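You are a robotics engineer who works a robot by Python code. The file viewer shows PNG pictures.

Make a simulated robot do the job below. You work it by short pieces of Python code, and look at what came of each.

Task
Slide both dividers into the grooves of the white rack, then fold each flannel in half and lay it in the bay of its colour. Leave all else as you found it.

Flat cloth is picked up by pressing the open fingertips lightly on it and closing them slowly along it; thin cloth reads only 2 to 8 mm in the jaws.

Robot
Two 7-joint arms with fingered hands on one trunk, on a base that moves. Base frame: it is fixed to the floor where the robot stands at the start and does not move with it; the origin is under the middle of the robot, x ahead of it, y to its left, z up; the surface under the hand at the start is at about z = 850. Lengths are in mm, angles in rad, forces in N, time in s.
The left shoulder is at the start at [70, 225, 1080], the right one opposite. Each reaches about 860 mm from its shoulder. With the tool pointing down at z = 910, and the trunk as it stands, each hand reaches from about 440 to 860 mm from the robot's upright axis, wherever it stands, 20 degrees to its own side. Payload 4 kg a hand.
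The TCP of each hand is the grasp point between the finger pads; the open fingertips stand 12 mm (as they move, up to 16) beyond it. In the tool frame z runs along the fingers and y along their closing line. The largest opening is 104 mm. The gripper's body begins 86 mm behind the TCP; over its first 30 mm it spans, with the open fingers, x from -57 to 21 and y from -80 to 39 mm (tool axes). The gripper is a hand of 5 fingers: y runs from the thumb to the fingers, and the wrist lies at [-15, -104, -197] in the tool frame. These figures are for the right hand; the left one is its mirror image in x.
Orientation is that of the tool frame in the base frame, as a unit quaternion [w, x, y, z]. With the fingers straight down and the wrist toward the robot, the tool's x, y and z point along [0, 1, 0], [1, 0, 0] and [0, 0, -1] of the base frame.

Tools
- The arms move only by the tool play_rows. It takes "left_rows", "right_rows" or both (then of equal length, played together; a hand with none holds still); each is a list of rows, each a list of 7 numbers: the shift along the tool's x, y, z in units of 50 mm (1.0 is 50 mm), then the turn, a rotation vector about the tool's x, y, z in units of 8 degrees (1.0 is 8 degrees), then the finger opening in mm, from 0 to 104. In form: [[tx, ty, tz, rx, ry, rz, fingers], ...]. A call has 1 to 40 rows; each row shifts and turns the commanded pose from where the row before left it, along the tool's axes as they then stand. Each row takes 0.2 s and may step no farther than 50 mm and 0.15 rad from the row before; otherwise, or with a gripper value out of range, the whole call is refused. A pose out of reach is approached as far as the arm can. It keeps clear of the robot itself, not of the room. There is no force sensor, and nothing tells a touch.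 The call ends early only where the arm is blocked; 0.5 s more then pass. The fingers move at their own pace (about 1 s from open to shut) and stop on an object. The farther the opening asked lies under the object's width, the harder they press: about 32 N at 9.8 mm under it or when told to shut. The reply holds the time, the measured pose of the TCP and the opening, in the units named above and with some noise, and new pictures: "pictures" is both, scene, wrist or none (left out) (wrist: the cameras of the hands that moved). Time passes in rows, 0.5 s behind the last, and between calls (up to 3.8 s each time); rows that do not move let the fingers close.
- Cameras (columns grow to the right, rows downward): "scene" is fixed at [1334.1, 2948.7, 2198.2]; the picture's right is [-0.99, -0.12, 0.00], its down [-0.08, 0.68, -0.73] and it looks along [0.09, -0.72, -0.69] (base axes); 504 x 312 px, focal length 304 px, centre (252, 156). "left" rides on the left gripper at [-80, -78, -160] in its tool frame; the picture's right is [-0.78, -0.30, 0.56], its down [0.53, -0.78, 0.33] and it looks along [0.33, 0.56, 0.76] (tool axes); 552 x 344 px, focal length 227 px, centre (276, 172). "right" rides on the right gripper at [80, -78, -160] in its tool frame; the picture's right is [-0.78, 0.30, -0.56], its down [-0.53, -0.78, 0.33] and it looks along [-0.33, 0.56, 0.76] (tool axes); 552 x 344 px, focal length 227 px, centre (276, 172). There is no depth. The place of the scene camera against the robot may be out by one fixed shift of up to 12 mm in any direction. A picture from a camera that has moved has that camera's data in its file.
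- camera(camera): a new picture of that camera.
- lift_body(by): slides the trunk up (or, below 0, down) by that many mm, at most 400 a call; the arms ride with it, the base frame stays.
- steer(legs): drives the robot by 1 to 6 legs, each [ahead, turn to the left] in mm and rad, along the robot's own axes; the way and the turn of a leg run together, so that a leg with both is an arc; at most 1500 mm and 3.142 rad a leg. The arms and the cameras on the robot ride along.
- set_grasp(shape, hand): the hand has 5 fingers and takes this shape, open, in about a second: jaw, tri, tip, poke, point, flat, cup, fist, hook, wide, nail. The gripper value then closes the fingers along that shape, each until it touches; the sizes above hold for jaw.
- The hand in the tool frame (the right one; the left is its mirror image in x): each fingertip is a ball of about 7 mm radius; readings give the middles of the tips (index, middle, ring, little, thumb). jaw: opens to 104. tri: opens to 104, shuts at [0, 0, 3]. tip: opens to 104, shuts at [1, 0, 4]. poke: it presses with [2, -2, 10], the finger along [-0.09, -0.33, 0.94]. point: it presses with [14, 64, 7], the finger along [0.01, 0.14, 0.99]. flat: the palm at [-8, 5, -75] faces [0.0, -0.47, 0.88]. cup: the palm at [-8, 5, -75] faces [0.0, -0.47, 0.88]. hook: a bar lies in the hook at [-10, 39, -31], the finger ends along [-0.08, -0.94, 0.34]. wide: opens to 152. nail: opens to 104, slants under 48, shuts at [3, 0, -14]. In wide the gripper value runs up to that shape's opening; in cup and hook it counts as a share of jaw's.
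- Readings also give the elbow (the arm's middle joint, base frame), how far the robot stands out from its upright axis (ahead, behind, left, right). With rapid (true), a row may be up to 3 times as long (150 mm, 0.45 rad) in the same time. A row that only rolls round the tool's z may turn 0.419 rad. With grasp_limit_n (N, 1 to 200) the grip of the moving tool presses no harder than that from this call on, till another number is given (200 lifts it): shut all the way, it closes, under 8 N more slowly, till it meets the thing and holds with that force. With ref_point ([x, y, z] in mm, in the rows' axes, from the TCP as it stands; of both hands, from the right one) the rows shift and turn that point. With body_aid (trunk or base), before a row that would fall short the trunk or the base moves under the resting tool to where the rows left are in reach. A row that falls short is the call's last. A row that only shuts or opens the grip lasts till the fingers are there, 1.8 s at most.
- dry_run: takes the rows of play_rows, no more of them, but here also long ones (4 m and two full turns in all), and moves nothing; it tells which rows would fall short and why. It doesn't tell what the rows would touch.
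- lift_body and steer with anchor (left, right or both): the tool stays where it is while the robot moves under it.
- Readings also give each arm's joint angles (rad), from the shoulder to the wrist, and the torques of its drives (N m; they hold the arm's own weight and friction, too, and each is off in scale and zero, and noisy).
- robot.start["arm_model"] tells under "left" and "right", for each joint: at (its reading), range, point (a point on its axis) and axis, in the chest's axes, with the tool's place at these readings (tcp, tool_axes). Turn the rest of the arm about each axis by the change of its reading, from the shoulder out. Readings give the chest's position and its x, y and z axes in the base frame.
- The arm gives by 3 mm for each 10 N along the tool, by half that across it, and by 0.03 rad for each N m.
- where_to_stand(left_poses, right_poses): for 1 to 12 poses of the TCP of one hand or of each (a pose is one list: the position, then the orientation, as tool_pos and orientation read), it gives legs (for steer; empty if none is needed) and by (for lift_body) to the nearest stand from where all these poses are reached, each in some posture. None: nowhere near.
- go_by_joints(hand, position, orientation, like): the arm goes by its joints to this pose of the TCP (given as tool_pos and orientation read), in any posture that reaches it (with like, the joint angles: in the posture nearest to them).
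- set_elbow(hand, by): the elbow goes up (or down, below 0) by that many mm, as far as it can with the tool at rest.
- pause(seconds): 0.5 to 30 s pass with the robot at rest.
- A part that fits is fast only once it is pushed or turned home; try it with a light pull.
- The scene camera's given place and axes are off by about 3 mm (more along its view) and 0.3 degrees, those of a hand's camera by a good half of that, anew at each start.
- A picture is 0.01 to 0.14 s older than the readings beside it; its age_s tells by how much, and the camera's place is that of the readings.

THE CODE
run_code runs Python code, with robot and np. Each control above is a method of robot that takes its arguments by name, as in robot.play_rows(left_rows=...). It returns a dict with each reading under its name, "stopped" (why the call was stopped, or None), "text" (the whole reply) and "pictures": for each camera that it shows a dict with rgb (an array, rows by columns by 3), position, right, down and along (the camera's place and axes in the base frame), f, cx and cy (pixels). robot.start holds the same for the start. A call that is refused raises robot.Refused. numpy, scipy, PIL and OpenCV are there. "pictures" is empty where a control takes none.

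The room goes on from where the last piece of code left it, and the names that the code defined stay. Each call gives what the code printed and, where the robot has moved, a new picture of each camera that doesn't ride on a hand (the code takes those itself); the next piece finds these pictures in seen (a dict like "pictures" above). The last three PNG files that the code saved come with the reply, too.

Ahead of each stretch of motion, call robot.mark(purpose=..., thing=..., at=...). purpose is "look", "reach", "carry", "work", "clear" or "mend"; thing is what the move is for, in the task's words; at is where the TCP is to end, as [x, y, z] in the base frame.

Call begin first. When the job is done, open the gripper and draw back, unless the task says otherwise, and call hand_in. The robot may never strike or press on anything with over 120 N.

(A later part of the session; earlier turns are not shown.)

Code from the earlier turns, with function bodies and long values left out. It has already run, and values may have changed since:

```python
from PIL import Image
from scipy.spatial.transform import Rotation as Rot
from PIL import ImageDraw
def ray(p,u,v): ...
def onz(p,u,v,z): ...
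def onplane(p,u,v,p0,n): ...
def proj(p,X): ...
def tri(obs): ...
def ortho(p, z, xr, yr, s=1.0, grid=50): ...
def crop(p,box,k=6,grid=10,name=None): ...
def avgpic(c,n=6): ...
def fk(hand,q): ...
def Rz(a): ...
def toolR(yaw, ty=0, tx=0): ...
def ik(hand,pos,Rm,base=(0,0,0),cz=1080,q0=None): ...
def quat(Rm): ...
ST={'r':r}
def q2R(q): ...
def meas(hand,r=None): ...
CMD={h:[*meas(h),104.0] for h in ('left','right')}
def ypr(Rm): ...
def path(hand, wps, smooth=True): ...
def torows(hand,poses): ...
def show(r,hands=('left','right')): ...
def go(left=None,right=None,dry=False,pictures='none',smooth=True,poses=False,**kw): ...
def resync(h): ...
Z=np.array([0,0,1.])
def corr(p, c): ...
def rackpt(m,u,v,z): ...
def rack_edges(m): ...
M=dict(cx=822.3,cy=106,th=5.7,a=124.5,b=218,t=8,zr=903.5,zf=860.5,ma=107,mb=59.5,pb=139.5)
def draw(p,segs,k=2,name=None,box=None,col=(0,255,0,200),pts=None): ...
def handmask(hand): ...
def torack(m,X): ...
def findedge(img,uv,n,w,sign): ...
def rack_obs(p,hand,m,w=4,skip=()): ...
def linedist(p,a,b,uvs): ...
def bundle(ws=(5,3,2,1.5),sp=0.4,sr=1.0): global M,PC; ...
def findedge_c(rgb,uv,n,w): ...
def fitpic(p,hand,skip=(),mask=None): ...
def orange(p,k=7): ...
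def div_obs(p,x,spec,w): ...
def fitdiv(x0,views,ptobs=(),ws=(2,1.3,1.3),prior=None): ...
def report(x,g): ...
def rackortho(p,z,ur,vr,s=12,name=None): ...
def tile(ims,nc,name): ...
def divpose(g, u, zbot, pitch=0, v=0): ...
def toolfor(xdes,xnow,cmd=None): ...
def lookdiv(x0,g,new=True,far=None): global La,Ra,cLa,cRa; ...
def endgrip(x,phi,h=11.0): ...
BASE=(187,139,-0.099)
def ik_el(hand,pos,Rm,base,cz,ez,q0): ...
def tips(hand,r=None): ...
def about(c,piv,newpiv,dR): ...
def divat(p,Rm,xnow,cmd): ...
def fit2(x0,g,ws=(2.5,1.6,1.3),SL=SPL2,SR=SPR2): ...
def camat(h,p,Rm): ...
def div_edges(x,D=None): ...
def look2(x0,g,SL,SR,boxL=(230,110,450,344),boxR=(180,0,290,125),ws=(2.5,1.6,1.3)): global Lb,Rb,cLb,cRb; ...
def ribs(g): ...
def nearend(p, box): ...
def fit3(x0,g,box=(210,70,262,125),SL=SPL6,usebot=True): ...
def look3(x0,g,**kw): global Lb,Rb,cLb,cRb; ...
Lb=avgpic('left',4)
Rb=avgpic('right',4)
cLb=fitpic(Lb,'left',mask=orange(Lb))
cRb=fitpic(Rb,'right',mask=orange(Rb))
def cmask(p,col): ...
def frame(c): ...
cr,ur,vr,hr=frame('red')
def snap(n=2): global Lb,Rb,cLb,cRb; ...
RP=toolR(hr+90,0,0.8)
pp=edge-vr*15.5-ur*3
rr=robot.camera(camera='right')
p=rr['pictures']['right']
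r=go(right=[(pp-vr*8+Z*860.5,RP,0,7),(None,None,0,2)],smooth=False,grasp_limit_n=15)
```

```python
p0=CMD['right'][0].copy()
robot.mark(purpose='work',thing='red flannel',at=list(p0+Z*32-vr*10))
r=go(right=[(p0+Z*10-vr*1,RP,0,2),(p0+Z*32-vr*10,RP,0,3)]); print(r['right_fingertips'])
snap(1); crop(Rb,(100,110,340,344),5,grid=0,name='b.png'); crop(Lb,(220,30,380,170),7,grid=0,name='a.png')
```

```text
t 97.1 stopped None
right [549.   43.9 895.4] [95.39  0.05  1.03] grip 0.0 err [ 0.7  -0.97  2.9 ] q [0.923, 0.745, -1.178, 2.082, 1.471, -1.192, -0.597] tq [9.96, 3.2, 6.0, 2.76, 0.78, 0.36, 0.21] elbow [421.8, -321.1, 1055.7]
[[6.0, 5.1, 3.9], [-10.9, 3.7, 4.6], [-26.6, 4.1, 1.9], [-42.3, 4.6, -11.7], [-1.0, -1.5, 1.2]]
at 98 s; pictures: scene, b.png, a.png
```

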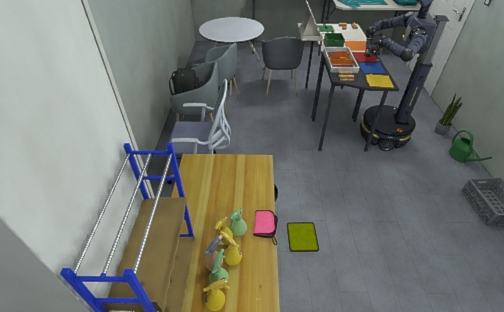

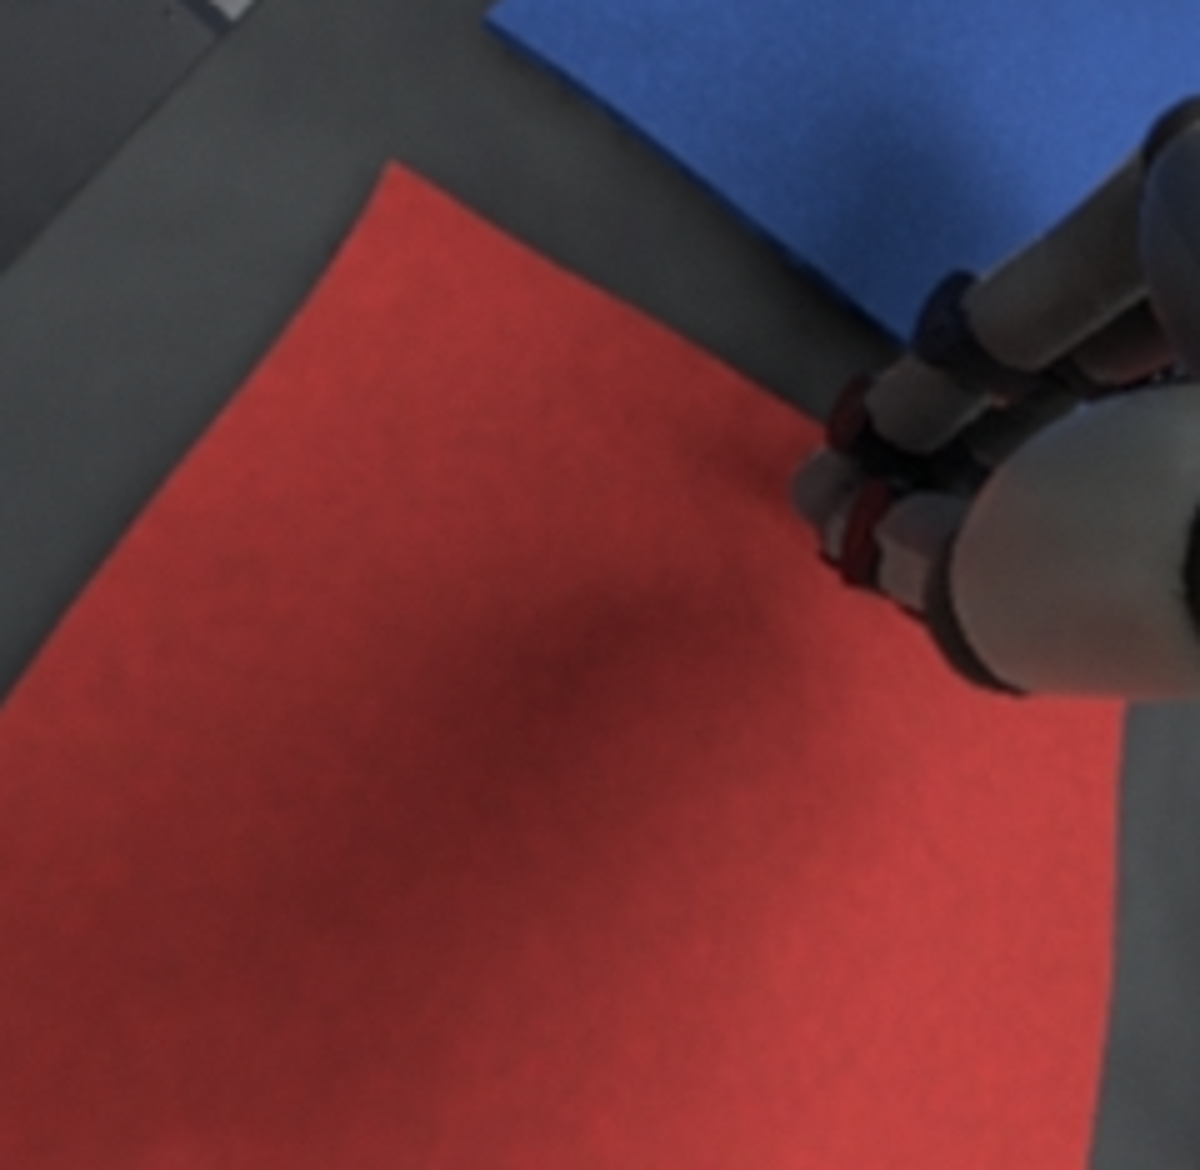

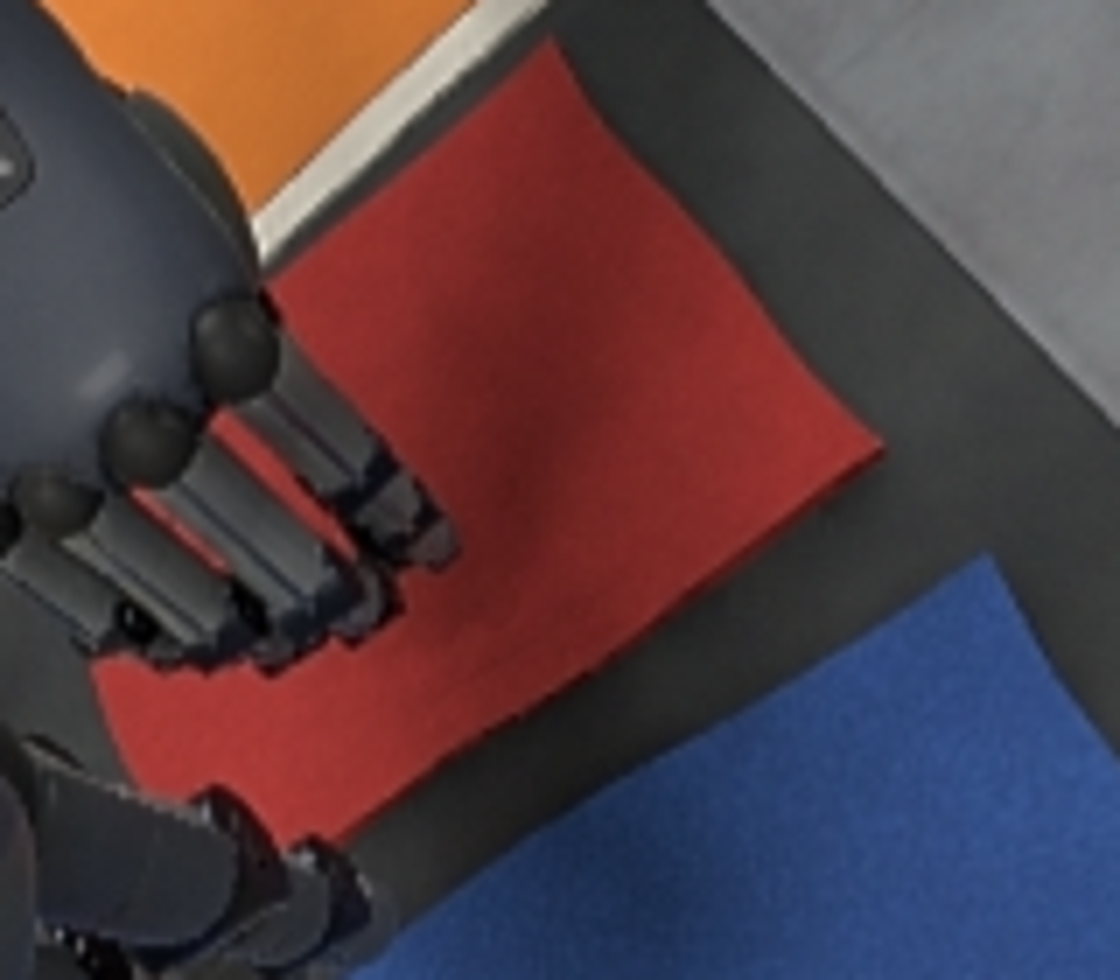

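```python
cr,ur,vr,hr=frame('red')
def tipR(h,roll): return toolR(h,0,-0.8)@Rot.from_euler('Y',roll,degrees=True).as_matrix()
def tcp(ball,Rm): return np.array(ball,float)-Rm[:,2]*3.5
eR=np.array([569,-127.0,0])
b0=eR+vr*10
wr=[(tcp((b0+CMD['right'][0]*[1,1,0])/2+Z*915,tipR(50,12)),tipR(50,12),70,7),(tcp(b0+Z*895,tipR(hr,25)),tipR(hr,25),56,7)]
w2=[(tcp(b0+Z*859,tipR(hr,25)),None,56,3),(tcp(b0+vr*90+Z*945,tipR(hr,-8)),tipR(hr,-8),0,6),(tcp(b0+vr*180+Z*880,tipR(hr,-35)),tipR(hr,-35),0,6)]
wl=[((530,400,1000),toolR(-80),None,8)]
rr=go(right=wr+w2,left=wl,dry=True)
qr=np.array(ST['r']['right_joint angles'])
for w in wr[1:]+w2:
    Rm=w[1] if w[1] is not None else tipR(hr,25)
    print(w[0],Rm[:,2],*ik_el('right',w[0],Rm,BASE,1200,1060,qr),camat('right',w[0],Rm)['position'])
```

```text
right hand would fall short: row 22, 23 (row 22: joint 4 at its end (1 is at the shoulder); short by 24.0 mm and 0.087 rad; another posture of the arm reaches the last pose; with body_aid the robot looks for a place from which the rows are in reach)
left fingertips at the last pose, as now bent (base frame): [[532.0, 342.0, 996.0], [550.0, 343.0, 995.0], [565.0, 345.0, 999.0], [580.0, 352.0, 1017.0], [518.0, 457.0, 997.0]]
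right fingertips at the last pose, as now bent (base frame): [[555.0, 69.0, 878.0], [556.0, 54.0, 889.0], [557.0, 43.0, 901.0], [559.0, 38.0, 919.0], [552.0, 63.0, 884.0]]
[ 568.12 -118.52  898.17] [-0.03  0.42 -0.91] [-0.12  1.15 -0.18  2.29  1.05 -0.86  0.67] 3.4377130919357714e-13 [ 208.04 -390.19 1060.  ] [ 471.34 -225.47 1069.12] [ 488.76 -122.85 1076.45]
[ 568.12 -118.52  862.17] [-0.03  0.42 -0.91] [-0.1   1.15 -0.31  2.23  0.98 -0.75  0.67] 6.397894193934416e-13 [ 209.32 -390.3  1060.  ] [ 471.34 -225.47 1033.12] [ 488.76 -122.85 1040.45]
[559.1  -27.   948.47] [ 0.03 -0.14 -0.99] [ 0.96  0.74 -1.22  2.51  0.55 -1.84  1.2 ] 2.069505627048562 [ 426.35 -321.61 1060.08] [ 453.93  -23.91 1144.69] [ 470.65   65.38 1095.91]
[550.14  64.08 882.87] [ 0.07 -0.57 -0.82] [ 0.19 -0.03 -1.06  2.11 -0.81 -2.01  0.21] 0.11246773899722722 [307.94 -71.17 878.49] [ 434.07  153.99 1051.54] [457.02 212.74 968.46]
at 101 s; pictures: scene
```

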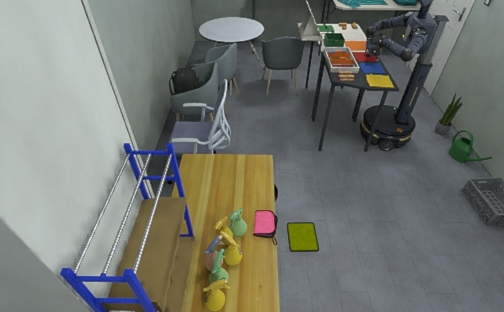

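```python
ortho(cRb,857,(430,700),(-150,120),2.5,grid=20).save('b.png');ortho(cLb,857,(430,700),(-150,120),2.5,grid=20).save('a.png')
eN=np.array([461,-31.0,0]); b0=eN+ur*10; H=hr+90
wr=[(tcp(b0+Z*890,tipR(H,-15)),tipR(H,-15),56,6)]
w2=[(tcp(b0+Z*859,tipR(H,-15)),tipR(H,-15),56,3),(tcp(b0+ur*90+Z*950,tipR(H,8)),tipR(H,8),0,6),(tcp(b0+ur*180+Z*880,tipR(H,25)),tipR(H,25),0,6)]
rr=go(right=wr+w2,dry=True)
for w in wr+w2:
    print(w[0],w[1][:,2],*ik_el('right',w[0],w[1],BASE,1200,1060,qr),camat('right',w[0],w[1])['position'])
```

```text
every row is in reach
right fingertips at the last pose, as now bent (base frame): [[644.0, -8.0, 885.0], [660.0, -6.0, 877.0], [676.0, -5.0, 874.0], [695.0, -1.0, 879.0], [652.0, -10.0, 883.0]]
[470.05 -30.16 893.38] [ 0.26  0.04 -0.97] [ 0.28  1.14 -0.68  2.49  1.29 -1.03 -0.82] 6.507540747748691e-13 [ 261.18 -390.12 1060.  ] [ 444.15 -140.36 1086.27] [ 360.39 -120.12 1027.46]
[470.05 -30.16 862.38] [ 0.26  0.04 -0.97] [ 0.28  1.14 -0.8   2.44  1.23 -0.94 -0.86] 3.141052470454187e-13 [ 259.55 -390.26 1060.  ] [ 444.15 -140.36 1055.27] [ 360.39 -120.12  996.46]
[561.01 -21.2  953.47] [-0.14  0.   -0.99] [ 0.89  0.81 -0.89  1.98  1.75 -1.47 -0.7 ] 2.2455134931001665e-13 [ 405.14 -337.76 1060.  ] [ 613.58 -123.66 1145.2 ] [ 513.28 -105.56 1122.89]
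[651.56 -12.28 883.17] [-0.42 -0.03 -0.91] [ 1.06  0.49 -1.13  1.24  1.86 -1.62 -0.95] 6.150487707927298e-12 [ 484.71 -255.95 1060.  ] [ 758.48 -109.1  1054.11] [ 655.88  -91.64 1061.45]
at 103 s; pictures: scene, b.png, a.png
```

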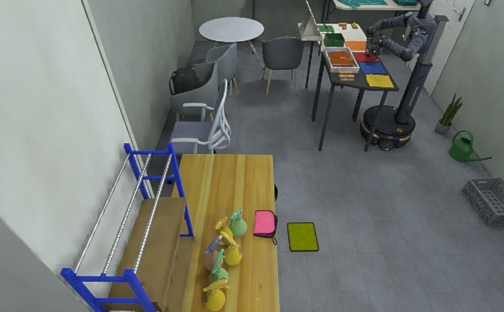

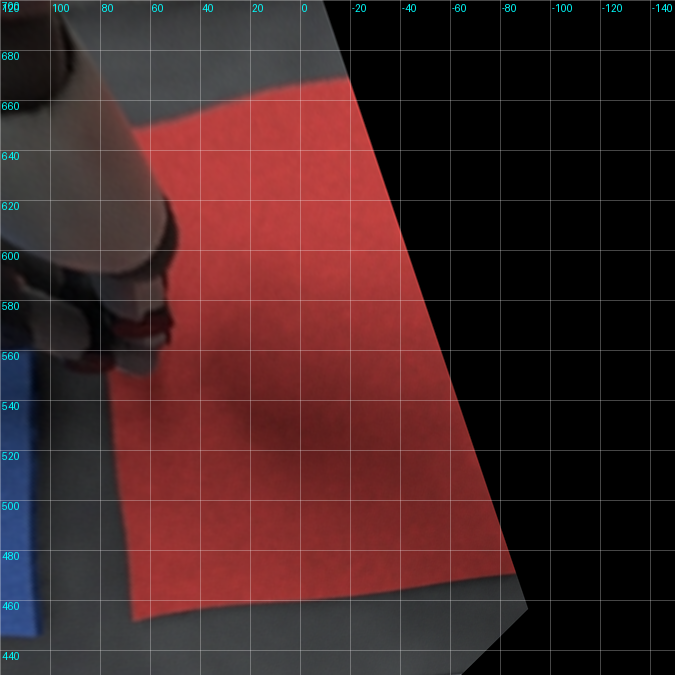

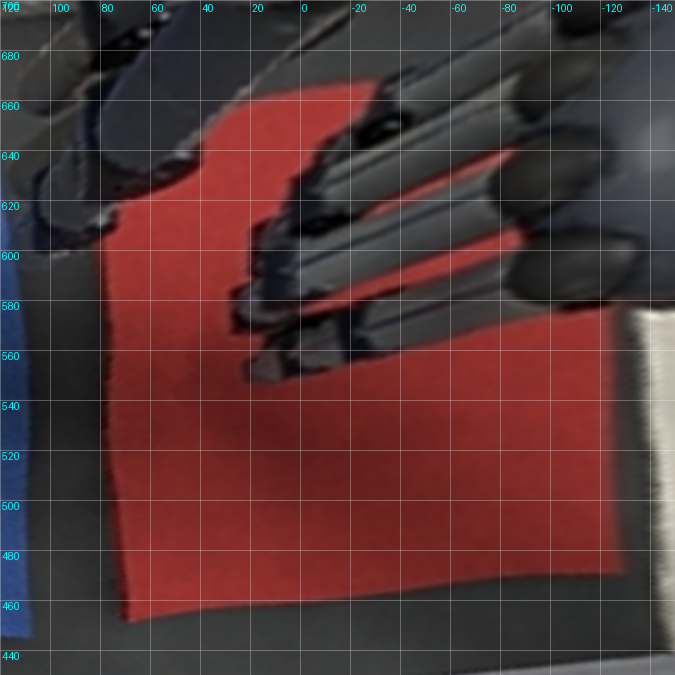

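```python
eN=np.array([463,-30.0,0]); b0=eN+ur*11; R0r=tipR(H,-10)
robot.mark(purpose='reach',thing='red flannel',at=list(tcp(b0+Z*859,R0r)))
r=robot.set_grasp(shape='tip',hand='right'); ST['r']=r; CMD['right'][2]=104; print(r['right_fingertips'])
r=go(right=[(tcp(b0+ur*12+vr*10+Z*888,R0r),R0r,60,5),(tcp(b0+Z*868,R0r),R0r,56,3),(tcp(b0+Z*858.5,R0r),R0r,56,3),(None,None,0,10),(None,None,0,1)],grasp_limit_n=15)
print(r['right_fingertips']); print(tips('right'))
snap(1); crop(Rb,(100,110,340,344),5,grid=0,name='b.png'); crop(Lb,(240,10,400,150),7,grid=0,name='a.png')
```

```text
[[0.4, 53.6, 4.6], [-8.3, -6.2, -43.4], [-24.3, -8.2, -54.1], [-36.2, -9.3, -59.6], [0.1, -55.4, 2.0]]
t 110.9 stopped None
right [476.5 -27.1 863.6] [95.   -9.91 -0.72] grip 11.8 err [3.15 1.93 1.65] q [0.66, 1.171, -1.168, 2.381, 1.325, -0.88, -0.782] tq [3.86, 7.9, 5.11, 3.27, 0.68, 0.22, 0.37] elbow [298.2, -396.6, 1092.8]
[[3.0, 8.7, 2.8], [-8.4, -2.5, -58.7], [-24.7, -5.3, -66.0], [-36.6, -6.6, -71.2], [3.0, -8.0, 2.1]]
[[473.26 -18.62 860.43]
 [474.97 -30.48 922.83]
 [489.97 -32.07 932.8 ]
 [500.88 -32.49 939.95]
 [474.63 -35.27 860.92]]
at 112 s; pictures: scene, b.png, a.png
```

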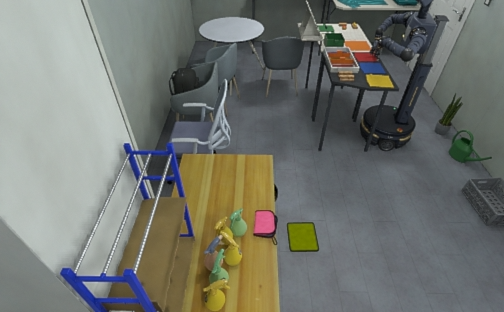

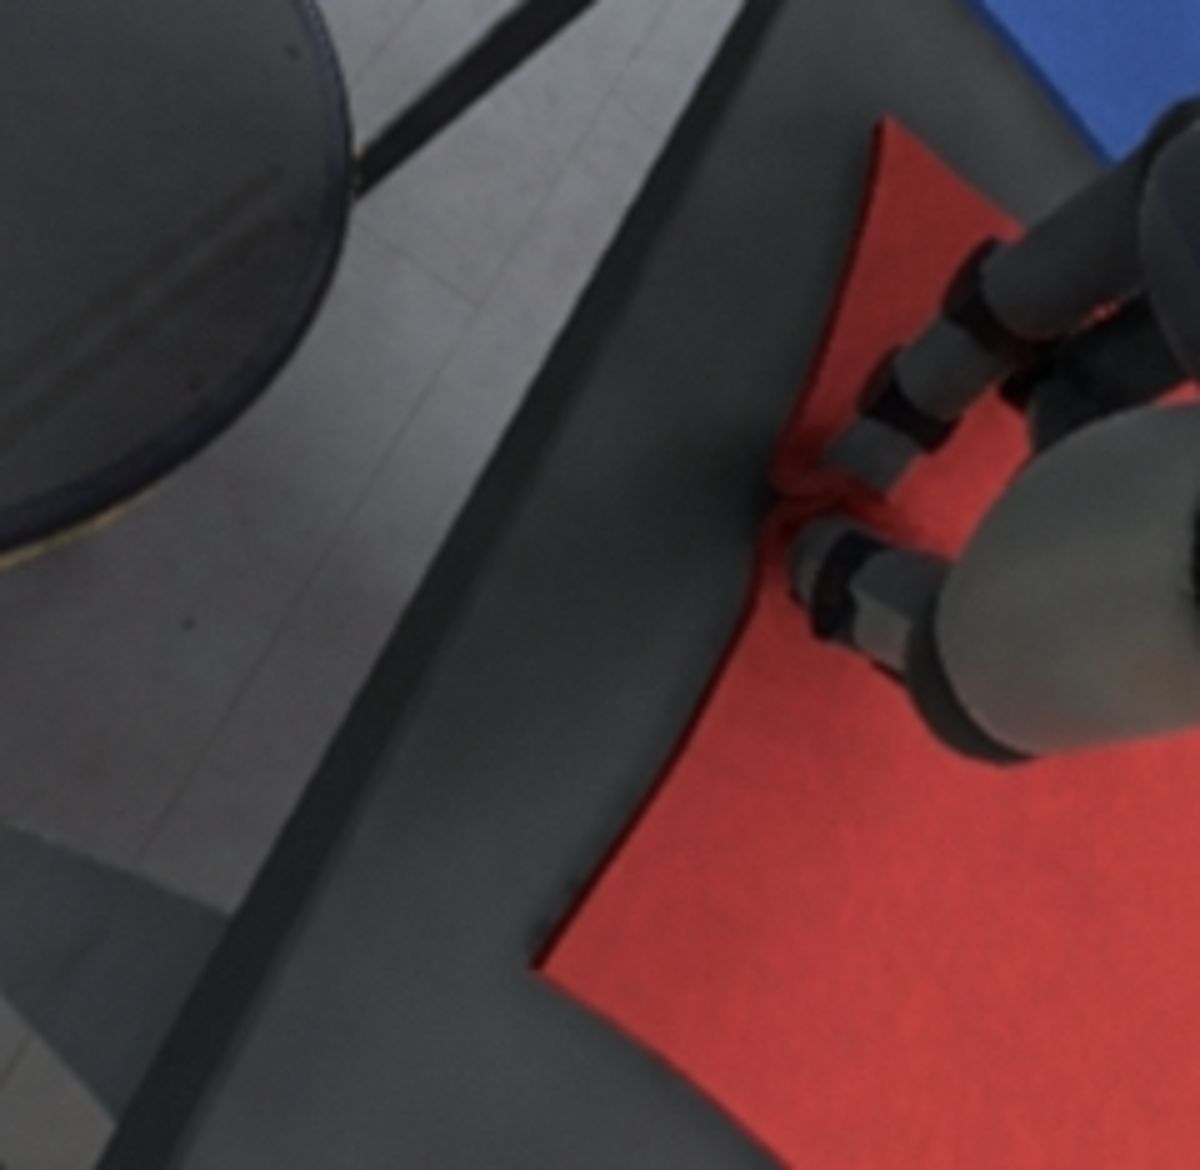

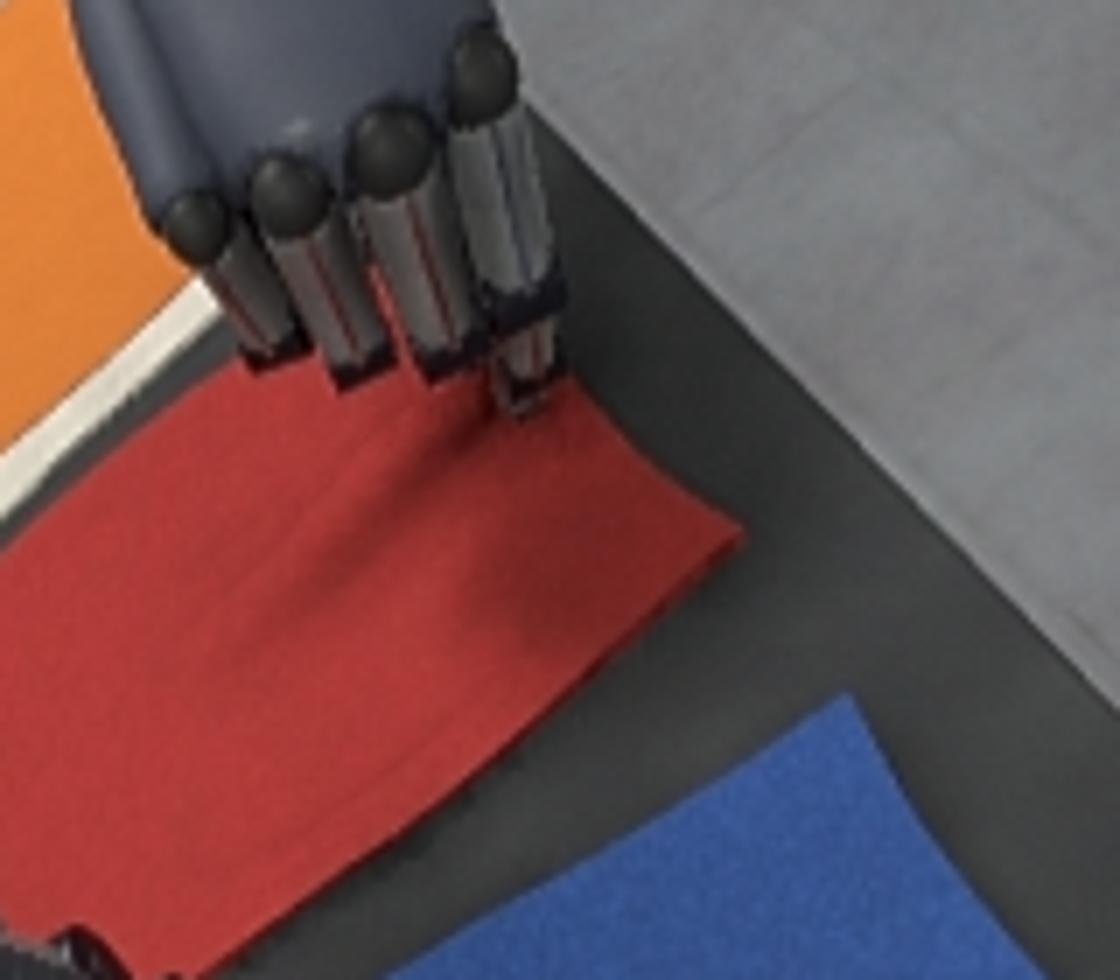

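```python
def arc(b0,d,h,pts):
    return [(tcp(b0+d*a+Z*z,tipR(h,ro)),tipR(h,ro),0,n) for a,z,ro,n in pts]
wr=arc(b0,ur,H,[(3,878,-8,2),(25,918,-2,3),(70,945,6,3)])
robot.mark(purpose='work',thing='red flannel',at=list(wr[-1][0]))
r=go(right=wr); print(r['right_fingertips'])
snap(1); crop(Rb,(100,110,340,344),5,grid=0,name='b.png'); crop(Lb,(220,10,380,170),7,grid=0,name='a.png')
```

```text
t 114.6 stopped None
right [546.1 -22.4 949.8] [95.43  5.93 -0.74] grip 10.8 err [ 2.12 -0.33  1.32] q [1.012, 0.92, -1.084, 2.066, 1.799, -1.307, -0.716] tq [9.13, 5.15, 6.22, 1.84, 0.97, 0.23, 0.26] elbow [396.7, -361.2, 1094.9]
[[3.0, 8.7, 2.8], [-8.4, -2.5, -58.7], [-24.7, -5.3, -66.0], [-36.6, -6.6, -71.2], [1.0, -7.7, 2.0]]
at 116 s; pictures: scene, b.png, a.png
```

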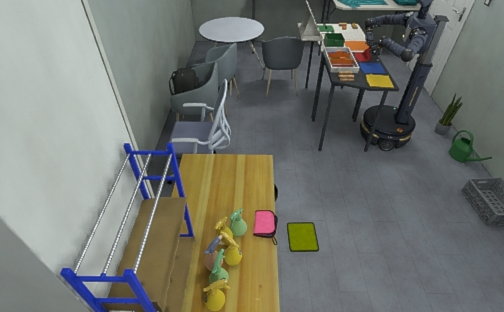

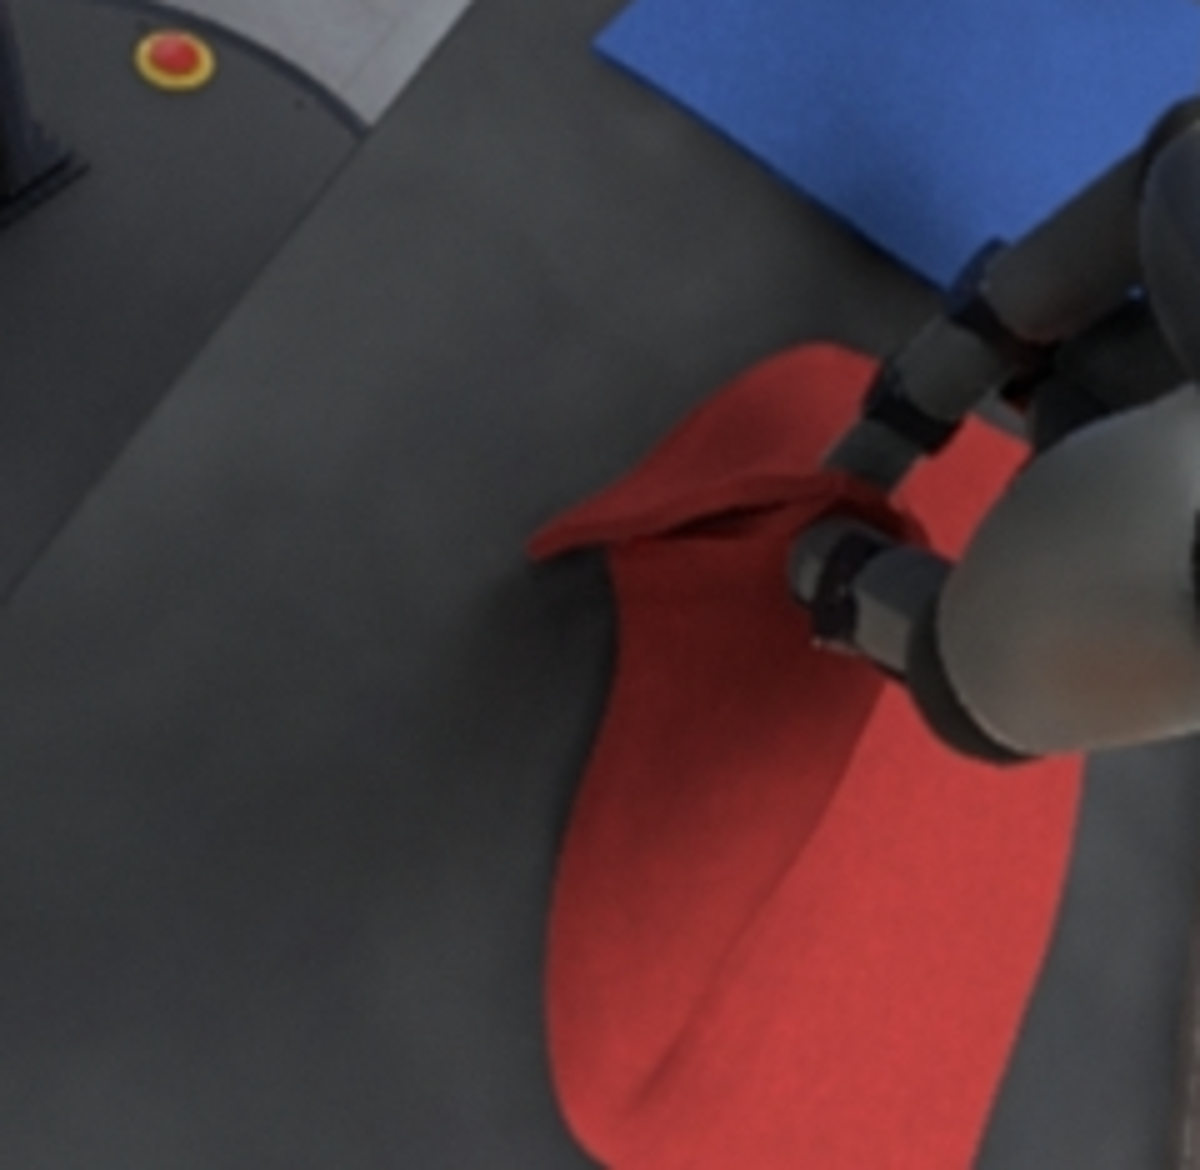

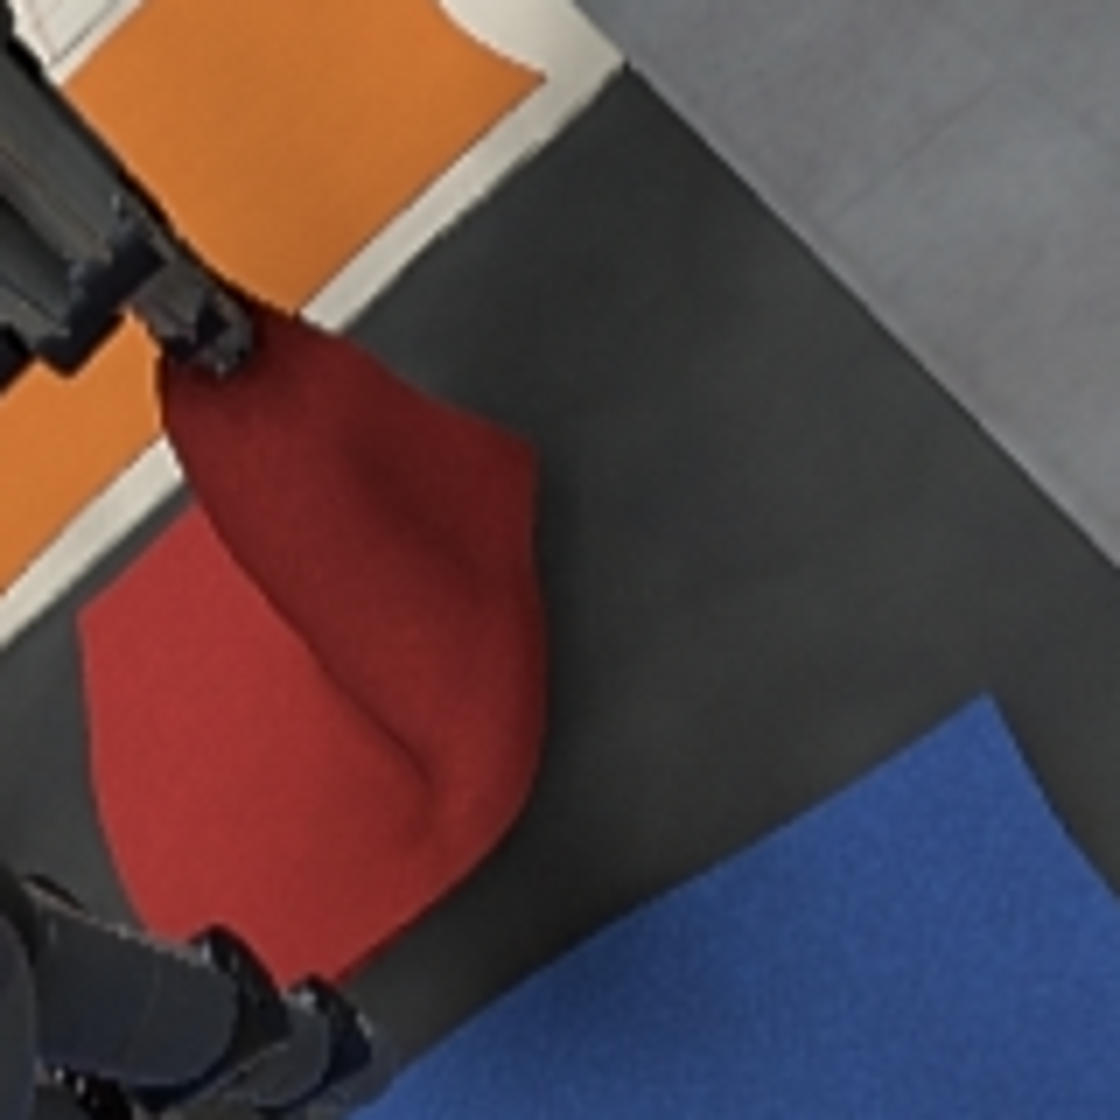

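```python
def HR(hand,h,lean,tilt=0):
    # crease heading h; wrist leaning back by lean; tilt: both wrists leaning to the left (deg)
    Rm=tipR(h+90,-lean) if hand=='right' else tipR(h-90,lean)
    return Rot.from_rotvec(-np.array([np.cos(np.radians(h)),np.sin(np.radians(h)),0])*np.radians(tilt)).as_matrix()@Rm
print('far right corner',onz(cLb,231.2,97.5,857))
bF=np.array([655,-10.0,0])
wr=[(tcp(b0+ur*35+Z*922,HR('right',hr,3)),HR('right',hr,3),0,3),(tcp(b0+ur*4+Z*885,HR('right',hr,10)),HR('right',hr,10),0,4)]
RL=HR('left',hr,10)
wl=[(None,None,None,2),(tcp(bF+vr*70+Z*940,RL),RL,64,6),(tcp(bF+Z*890,RL),RL,56,4)]
rr=go(right=wr,left=wl+[(tcp(bF+Z*860,RL),RL,56,3)],dry=True)
ql=np.array(ST['r']['left_joint angles']);qr=np.array(ST['r']['right_joint angles'])
for v,z in ((110,1045),(110,965),(180,880),(103,880),(175,965)):
  for lean in (10,15):
    Rl,Rr=HR('left',5.75,lean),HR('right',5.75,lean)
    a=ik_el('left',tcp(rackpt(M,87,v,z),Rl),Rl,BASE,1200,1130,ql);b=ik_el('right',tcp(rackpt(M,-87,v,z),Rr),Rr,BASE,1200,1100,qr)
    print(v,z,lean,a[0],round(a[1],1),'|',b[0],round(b[1],1))
```

```text
far right corner [ 658.87 -110.15  857.  ]
every row is in reach
left fingertips at the last pose, as now bent (base frame): [[655.0, -68.0, 859.0], [672.0, -68.0, 861.0], [687.0, -67.0, 868.0], [699.0, -62.0, 889.0], [648.0, 48.0, 860.0]]
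right fingertips at the last pose, as now bent (base frame): [[475.0, -19.0, 889.0], [476.0, -31.0, 950.0], [492.0, -32.0, 960.0], [503.0, -32.0, 967.0], [478.0, -36.0, 889.0]]
110 1045 10 [ 1.3   0.34 -0.66  0.92  1.31 -1.52 -1.05] 0.0 | [ 1.23  0.04 -0.91  1.37  1.33 -1.47 -0.69] 0.0
110 1045 15 [ 1.29  0.43 -0.79  1.05  1.39 -1.4  -1.01] 0.0 | [ 1.23  0.08 -0.96  1.46  1.3  -1.39 -0.67] 0.0
110 965 10 [ 1.31  0.46 -1.09  0.92  1.65 -1.22 -1.1 ] 0.0 | [ 1.24  0.14 -1.2   1.38  1.46 -1.18 -0.72] 0.0
110 965 15 [ 1.3   0.52 -1.15  1.05  1.64 -1.11 -1.07] 0.0 | [ 1.24  0.18 -1.24  1.46  1.39 -1.11 -0.69] 0.0
180 880 10 [ 1.31  0.59 -1.45  0.88  2.02 -1.02 -1.36] 0.0 | [ 1.26 -0.02 -1.5   1.17  1.54 -0.9  -0.75] 0.0
180 880 15 [ 1.3   0.65 -1.47  1.01  1.98 -0.91 -1.34] 0.0 | [ 1.26  0.01 -1.53  1.26  1.43 -0.83 -0.68] 0.0
103 880 10 [ 1.33  0.44 -1.49  0.82  1.98 -0.97 -1.26] 0.0 | [ 1.26  0.18 -1.48  1.32  1.59 -0.91 -0.82] 0.0
103 880 15 [ 1.33  0.5  -1.51  0.95  1.92 -0.85 -1.22] 0.0 | [ 1.26  0.22 -1.51  1.4   1.49 -0.84 -0.76] 0.0
175 965 10 [ 1.29  0.59 -1.08  0.97  1.71 -1.26 -1.18] 0.0 | [ 1.24 -0.03 -1.2   1.26  1.38 -1.17 -0.68] 0.0
175 965 15 [ 1.28  0.65 -1.13  1.09  1.7  -1.15 -1.16] 0.0 | [ 1.24  0.01 -1.25  1.35  1.32 -1.11 -0.64] 0.0
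at 118 s; pictures: scene
```

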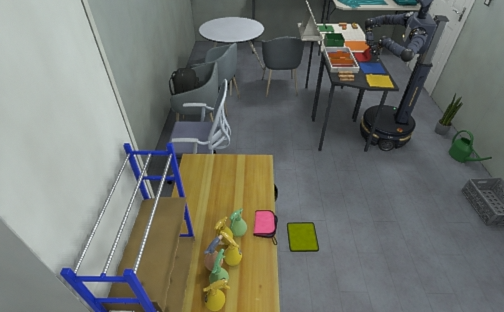

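```python
robot.mark(purpose='reach',thing='red flannel',at=list(wl[-1][0]))
r=robot.set_grasp(shape='tip',hand='left'); ST['r']=r; CMD['left'][2]=104
r=go(right=wr,left=wl); print(r['left_fingertips'],r['right_fingertips'])
snap(1)
ortho(cLb,857,(430,720),(-150,120),3,grid=20).save('c.png'); print(tips('left')[[0,4]])
```

```text
t 123.3 stopped None
left [654.1  -8.3 893.4] [-84.03  10.28  -1.11] grip 56.8 err [-0.29  1.71 -0.05] q [1.316, 0.309, -1.625, 1.735, 1.054, -0.838, 0.126] tq [15.99, -0.45, 8.17, 2.13, -0.3, 0.6, -0.03] elbow [593.3, 406.5, 1122.6]
right [478.8 -27.7 890.8] [ 95.34 -10.14  -0.79] grip 10.8 err [1.47 0.94 2.35] q [0.728, 1.189, -1.143, 2.416, 1.396, -0.922, -0.761] tq [4.76, 8.49, 4.98, 3.01, 0.58, 0.42, 0.22] elbow [304.6, -398.5, 1105.2]
[[0.0, 35.5, 3.7], [8.6, -3.6, -46.9], [24.7, -6.9, -55.1], [35.8, -8.1, -61.5], [-0.3, -37.2, 2.7]] [[3.0, 8.7, 2.8], [-8.4, -2.5, -58.7], [-24.7, -5.3, -66.0], [-36.6, -6.6, -71.2], [1.0, -7.7, 2.0]]
[[658.33 -43.62 890.44]
 [650.55  28.67 889.98]]
at 123 s; pictures: scene, a.png, b.png, c.png
```

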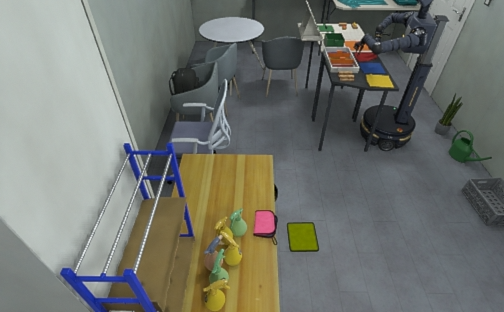

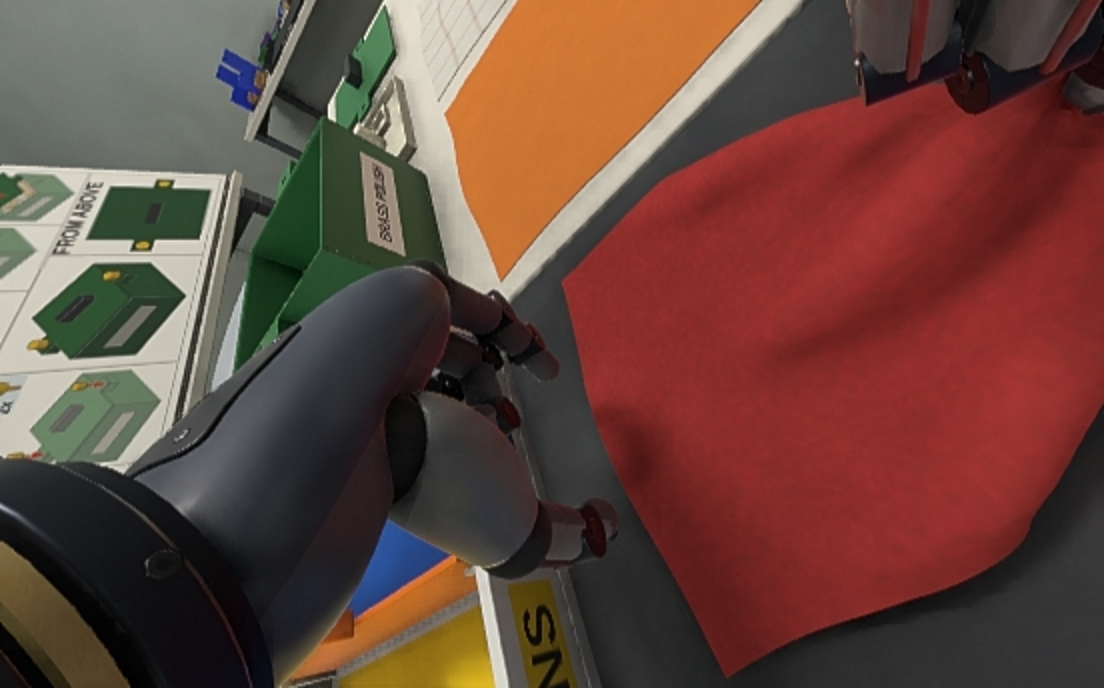

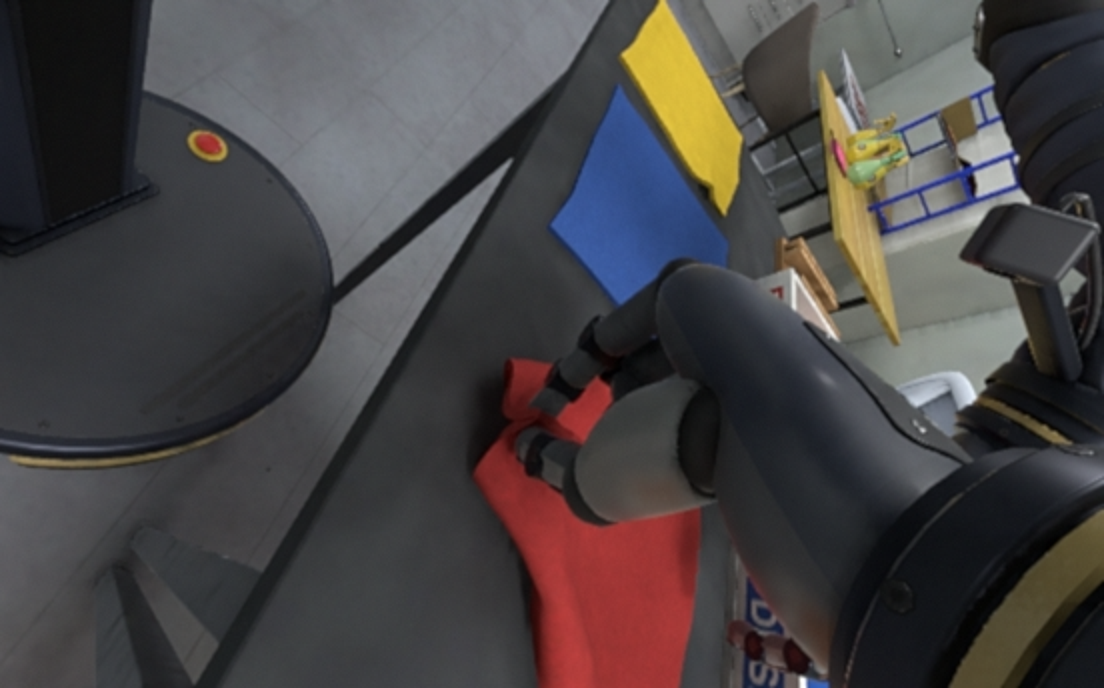

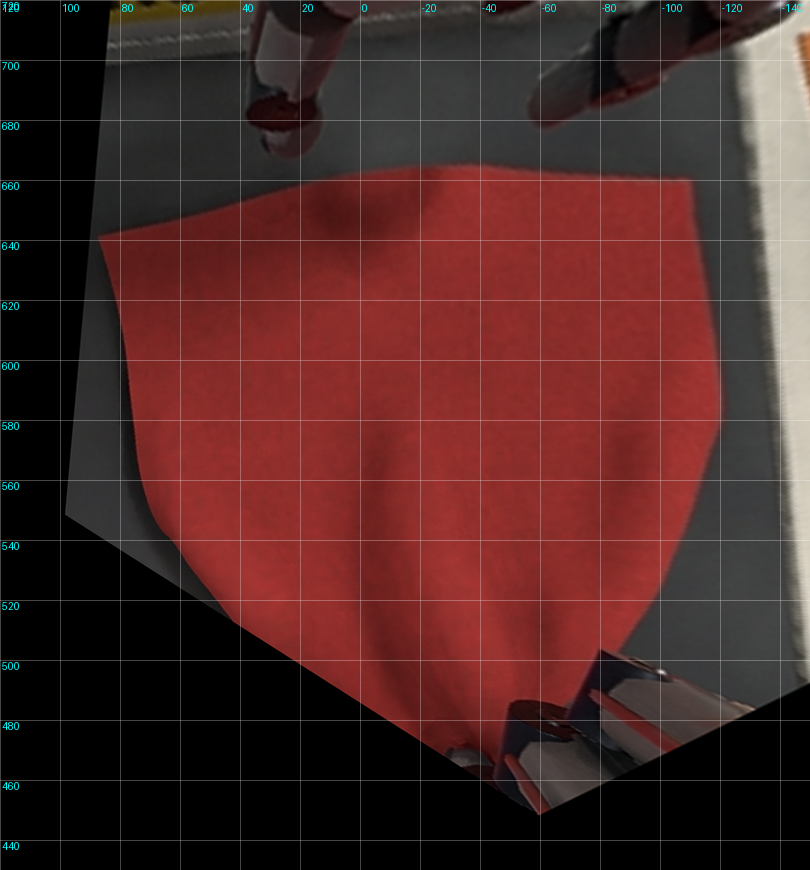

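```python
import inspect
print(CMD)
snap(3)
print(ST['r']['text'])
```

```text
{'left': [array([654.39, -10.01, 893.45]), array([[ 0.98,  0.1 ,  0.17],
       [ 0.1 , -1.  ,  0.  ],
       [ 0.17,  0.01, -0.98]]), np.float64(56.0)], 'right': [array([477.33, -28.64, 888.45]), array([[-0.98, -0.1 ,  0.17],
       [-0.09,  1.  ,  0.03],
       [-0.17,  0.01, -0.98]]), np.float64(0.0)]}
clock: 123.3
left_tool_pos: [654.1, -8.3, 893.4]
left_orientation: [0.005, 0.995, 0.051, 0.09]
left_grip_width: 56.8
left_shape: tip
left_fingertips: [[0.0, 35.5, 3.7], [8.6, -3.6, -46.9], [24.7, -6.9, -55.1], [35.8, -8.1, -61.5], [-0.3, -37.2, 2.7]]
left_joint angles: [1.316, 0.309, -1.625, 1.735, 1.054, -0.838, 0.126]
left_joint torques: [15.99, -0.45, 8.17, 2.13, -0.3, 0.6, -0.03]
left_elbow: [593.3, 406.5, 1122.6]
right_tool_pos: [478.8, -27.7, 890.8]
right_orientation: [0.088, -0.047, 0.995, 0.011]
right_grip_width: 10.8
right_shape: tip
right_fingertips: [[3.0, 8.7, 2.8], [-8.4, -2.5, -58.7], [-24.7, -5.3, -66.0], [-36.6, -6.6, -71.2], [1.0, -7.7, 2.0]]
right_joint angles: [0.728, 1.189, -1.143, 2.416, 1.396, -0.922, -0.761]
right_joint torques: [4.76, 8.49, 4.98, 3.01, 0.58, 0.42, 0.22]
right_elbow: [304.6, -398.5, 1105.2]
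left joints allow a turn about the tool's z of: [2.269, -1.745]
right joints allow a turn about the tool's z of: [0.349, -3.491]
trunk travel left (down, up): [-696.0, 244.0]
robot x, y, heading: [190.3, 136.7, -0.096]
stands out: [530.0, 270.0, 363.0, 593.0]
chest position: [188.1, 139.4, 1202.6]
chest axes: [[0.9949, -0.1005, -0.0001], [0.1005, 0.9949, 0.0001], [0.0001, -0.0001, 1.0]]
at 123 s; pictures: a.png, b.png
```

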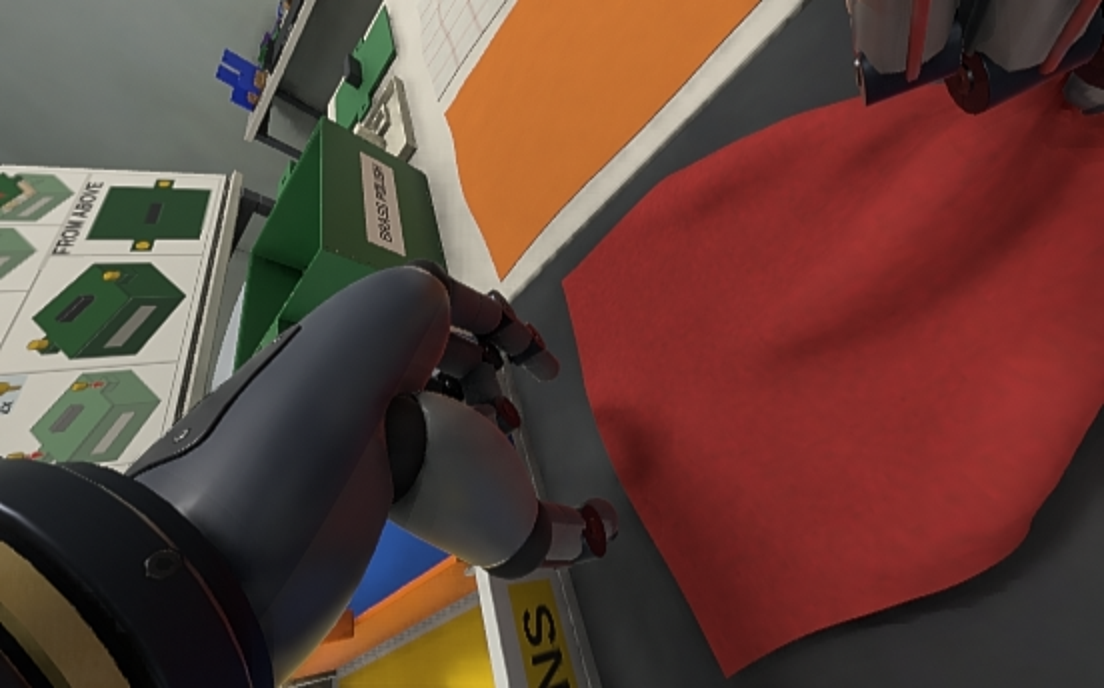

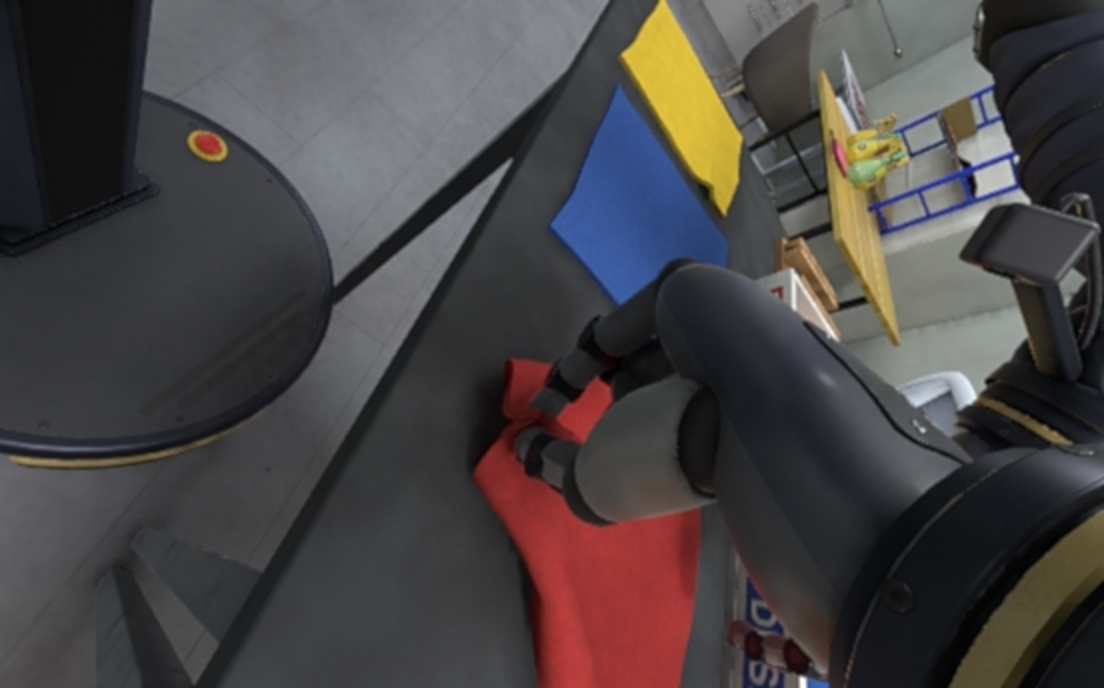

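```python
im=ortho(cLb,857,(440,720),(-160,130),s=2.5,grid=20)
d=ImageDraw.Draw(im)
for t in tips('left')[[0,4]]:
    c=(130-t[1])*2.5; r_=(720-t[0])*2.5; d.ellipse([c-17,r_-17,c+17,r_+17],outline=(255,255,0))
im.save('a.png')
print(tips('left'), tips('right'))
print(b0,bF,cr,ur,vr,hr)
s=robot.camera(camera='scene')['pictures']['scene']
Image.fromarray(s['rgb']).resize((1008,624),Image.BICUBIC).save('b.png')
```

```text
[[658.33 -43.62 890.44]
 [653.74  -3.8  941.  ]
 [667.69   1.13 951.88]
 [677.28   3.47 960.14]
 [650.55  28.67 889.98]] [[475.52 -19.23 887.63]
 [477.05 -31.19 950.02]
 [492.03 -32.7  960.04]
 [502.91 -33.06 967.24]
 [478.9  -35.4  888.55]]
[473.95 -28.92   0.  ] [655. -10.   0.] [558.5  -20.25   0.  ] [1.  0.1 0. ] [-0.1  1.   0. ] 5.624628041445911
at 123 s; pictures: a.png, b.png
```

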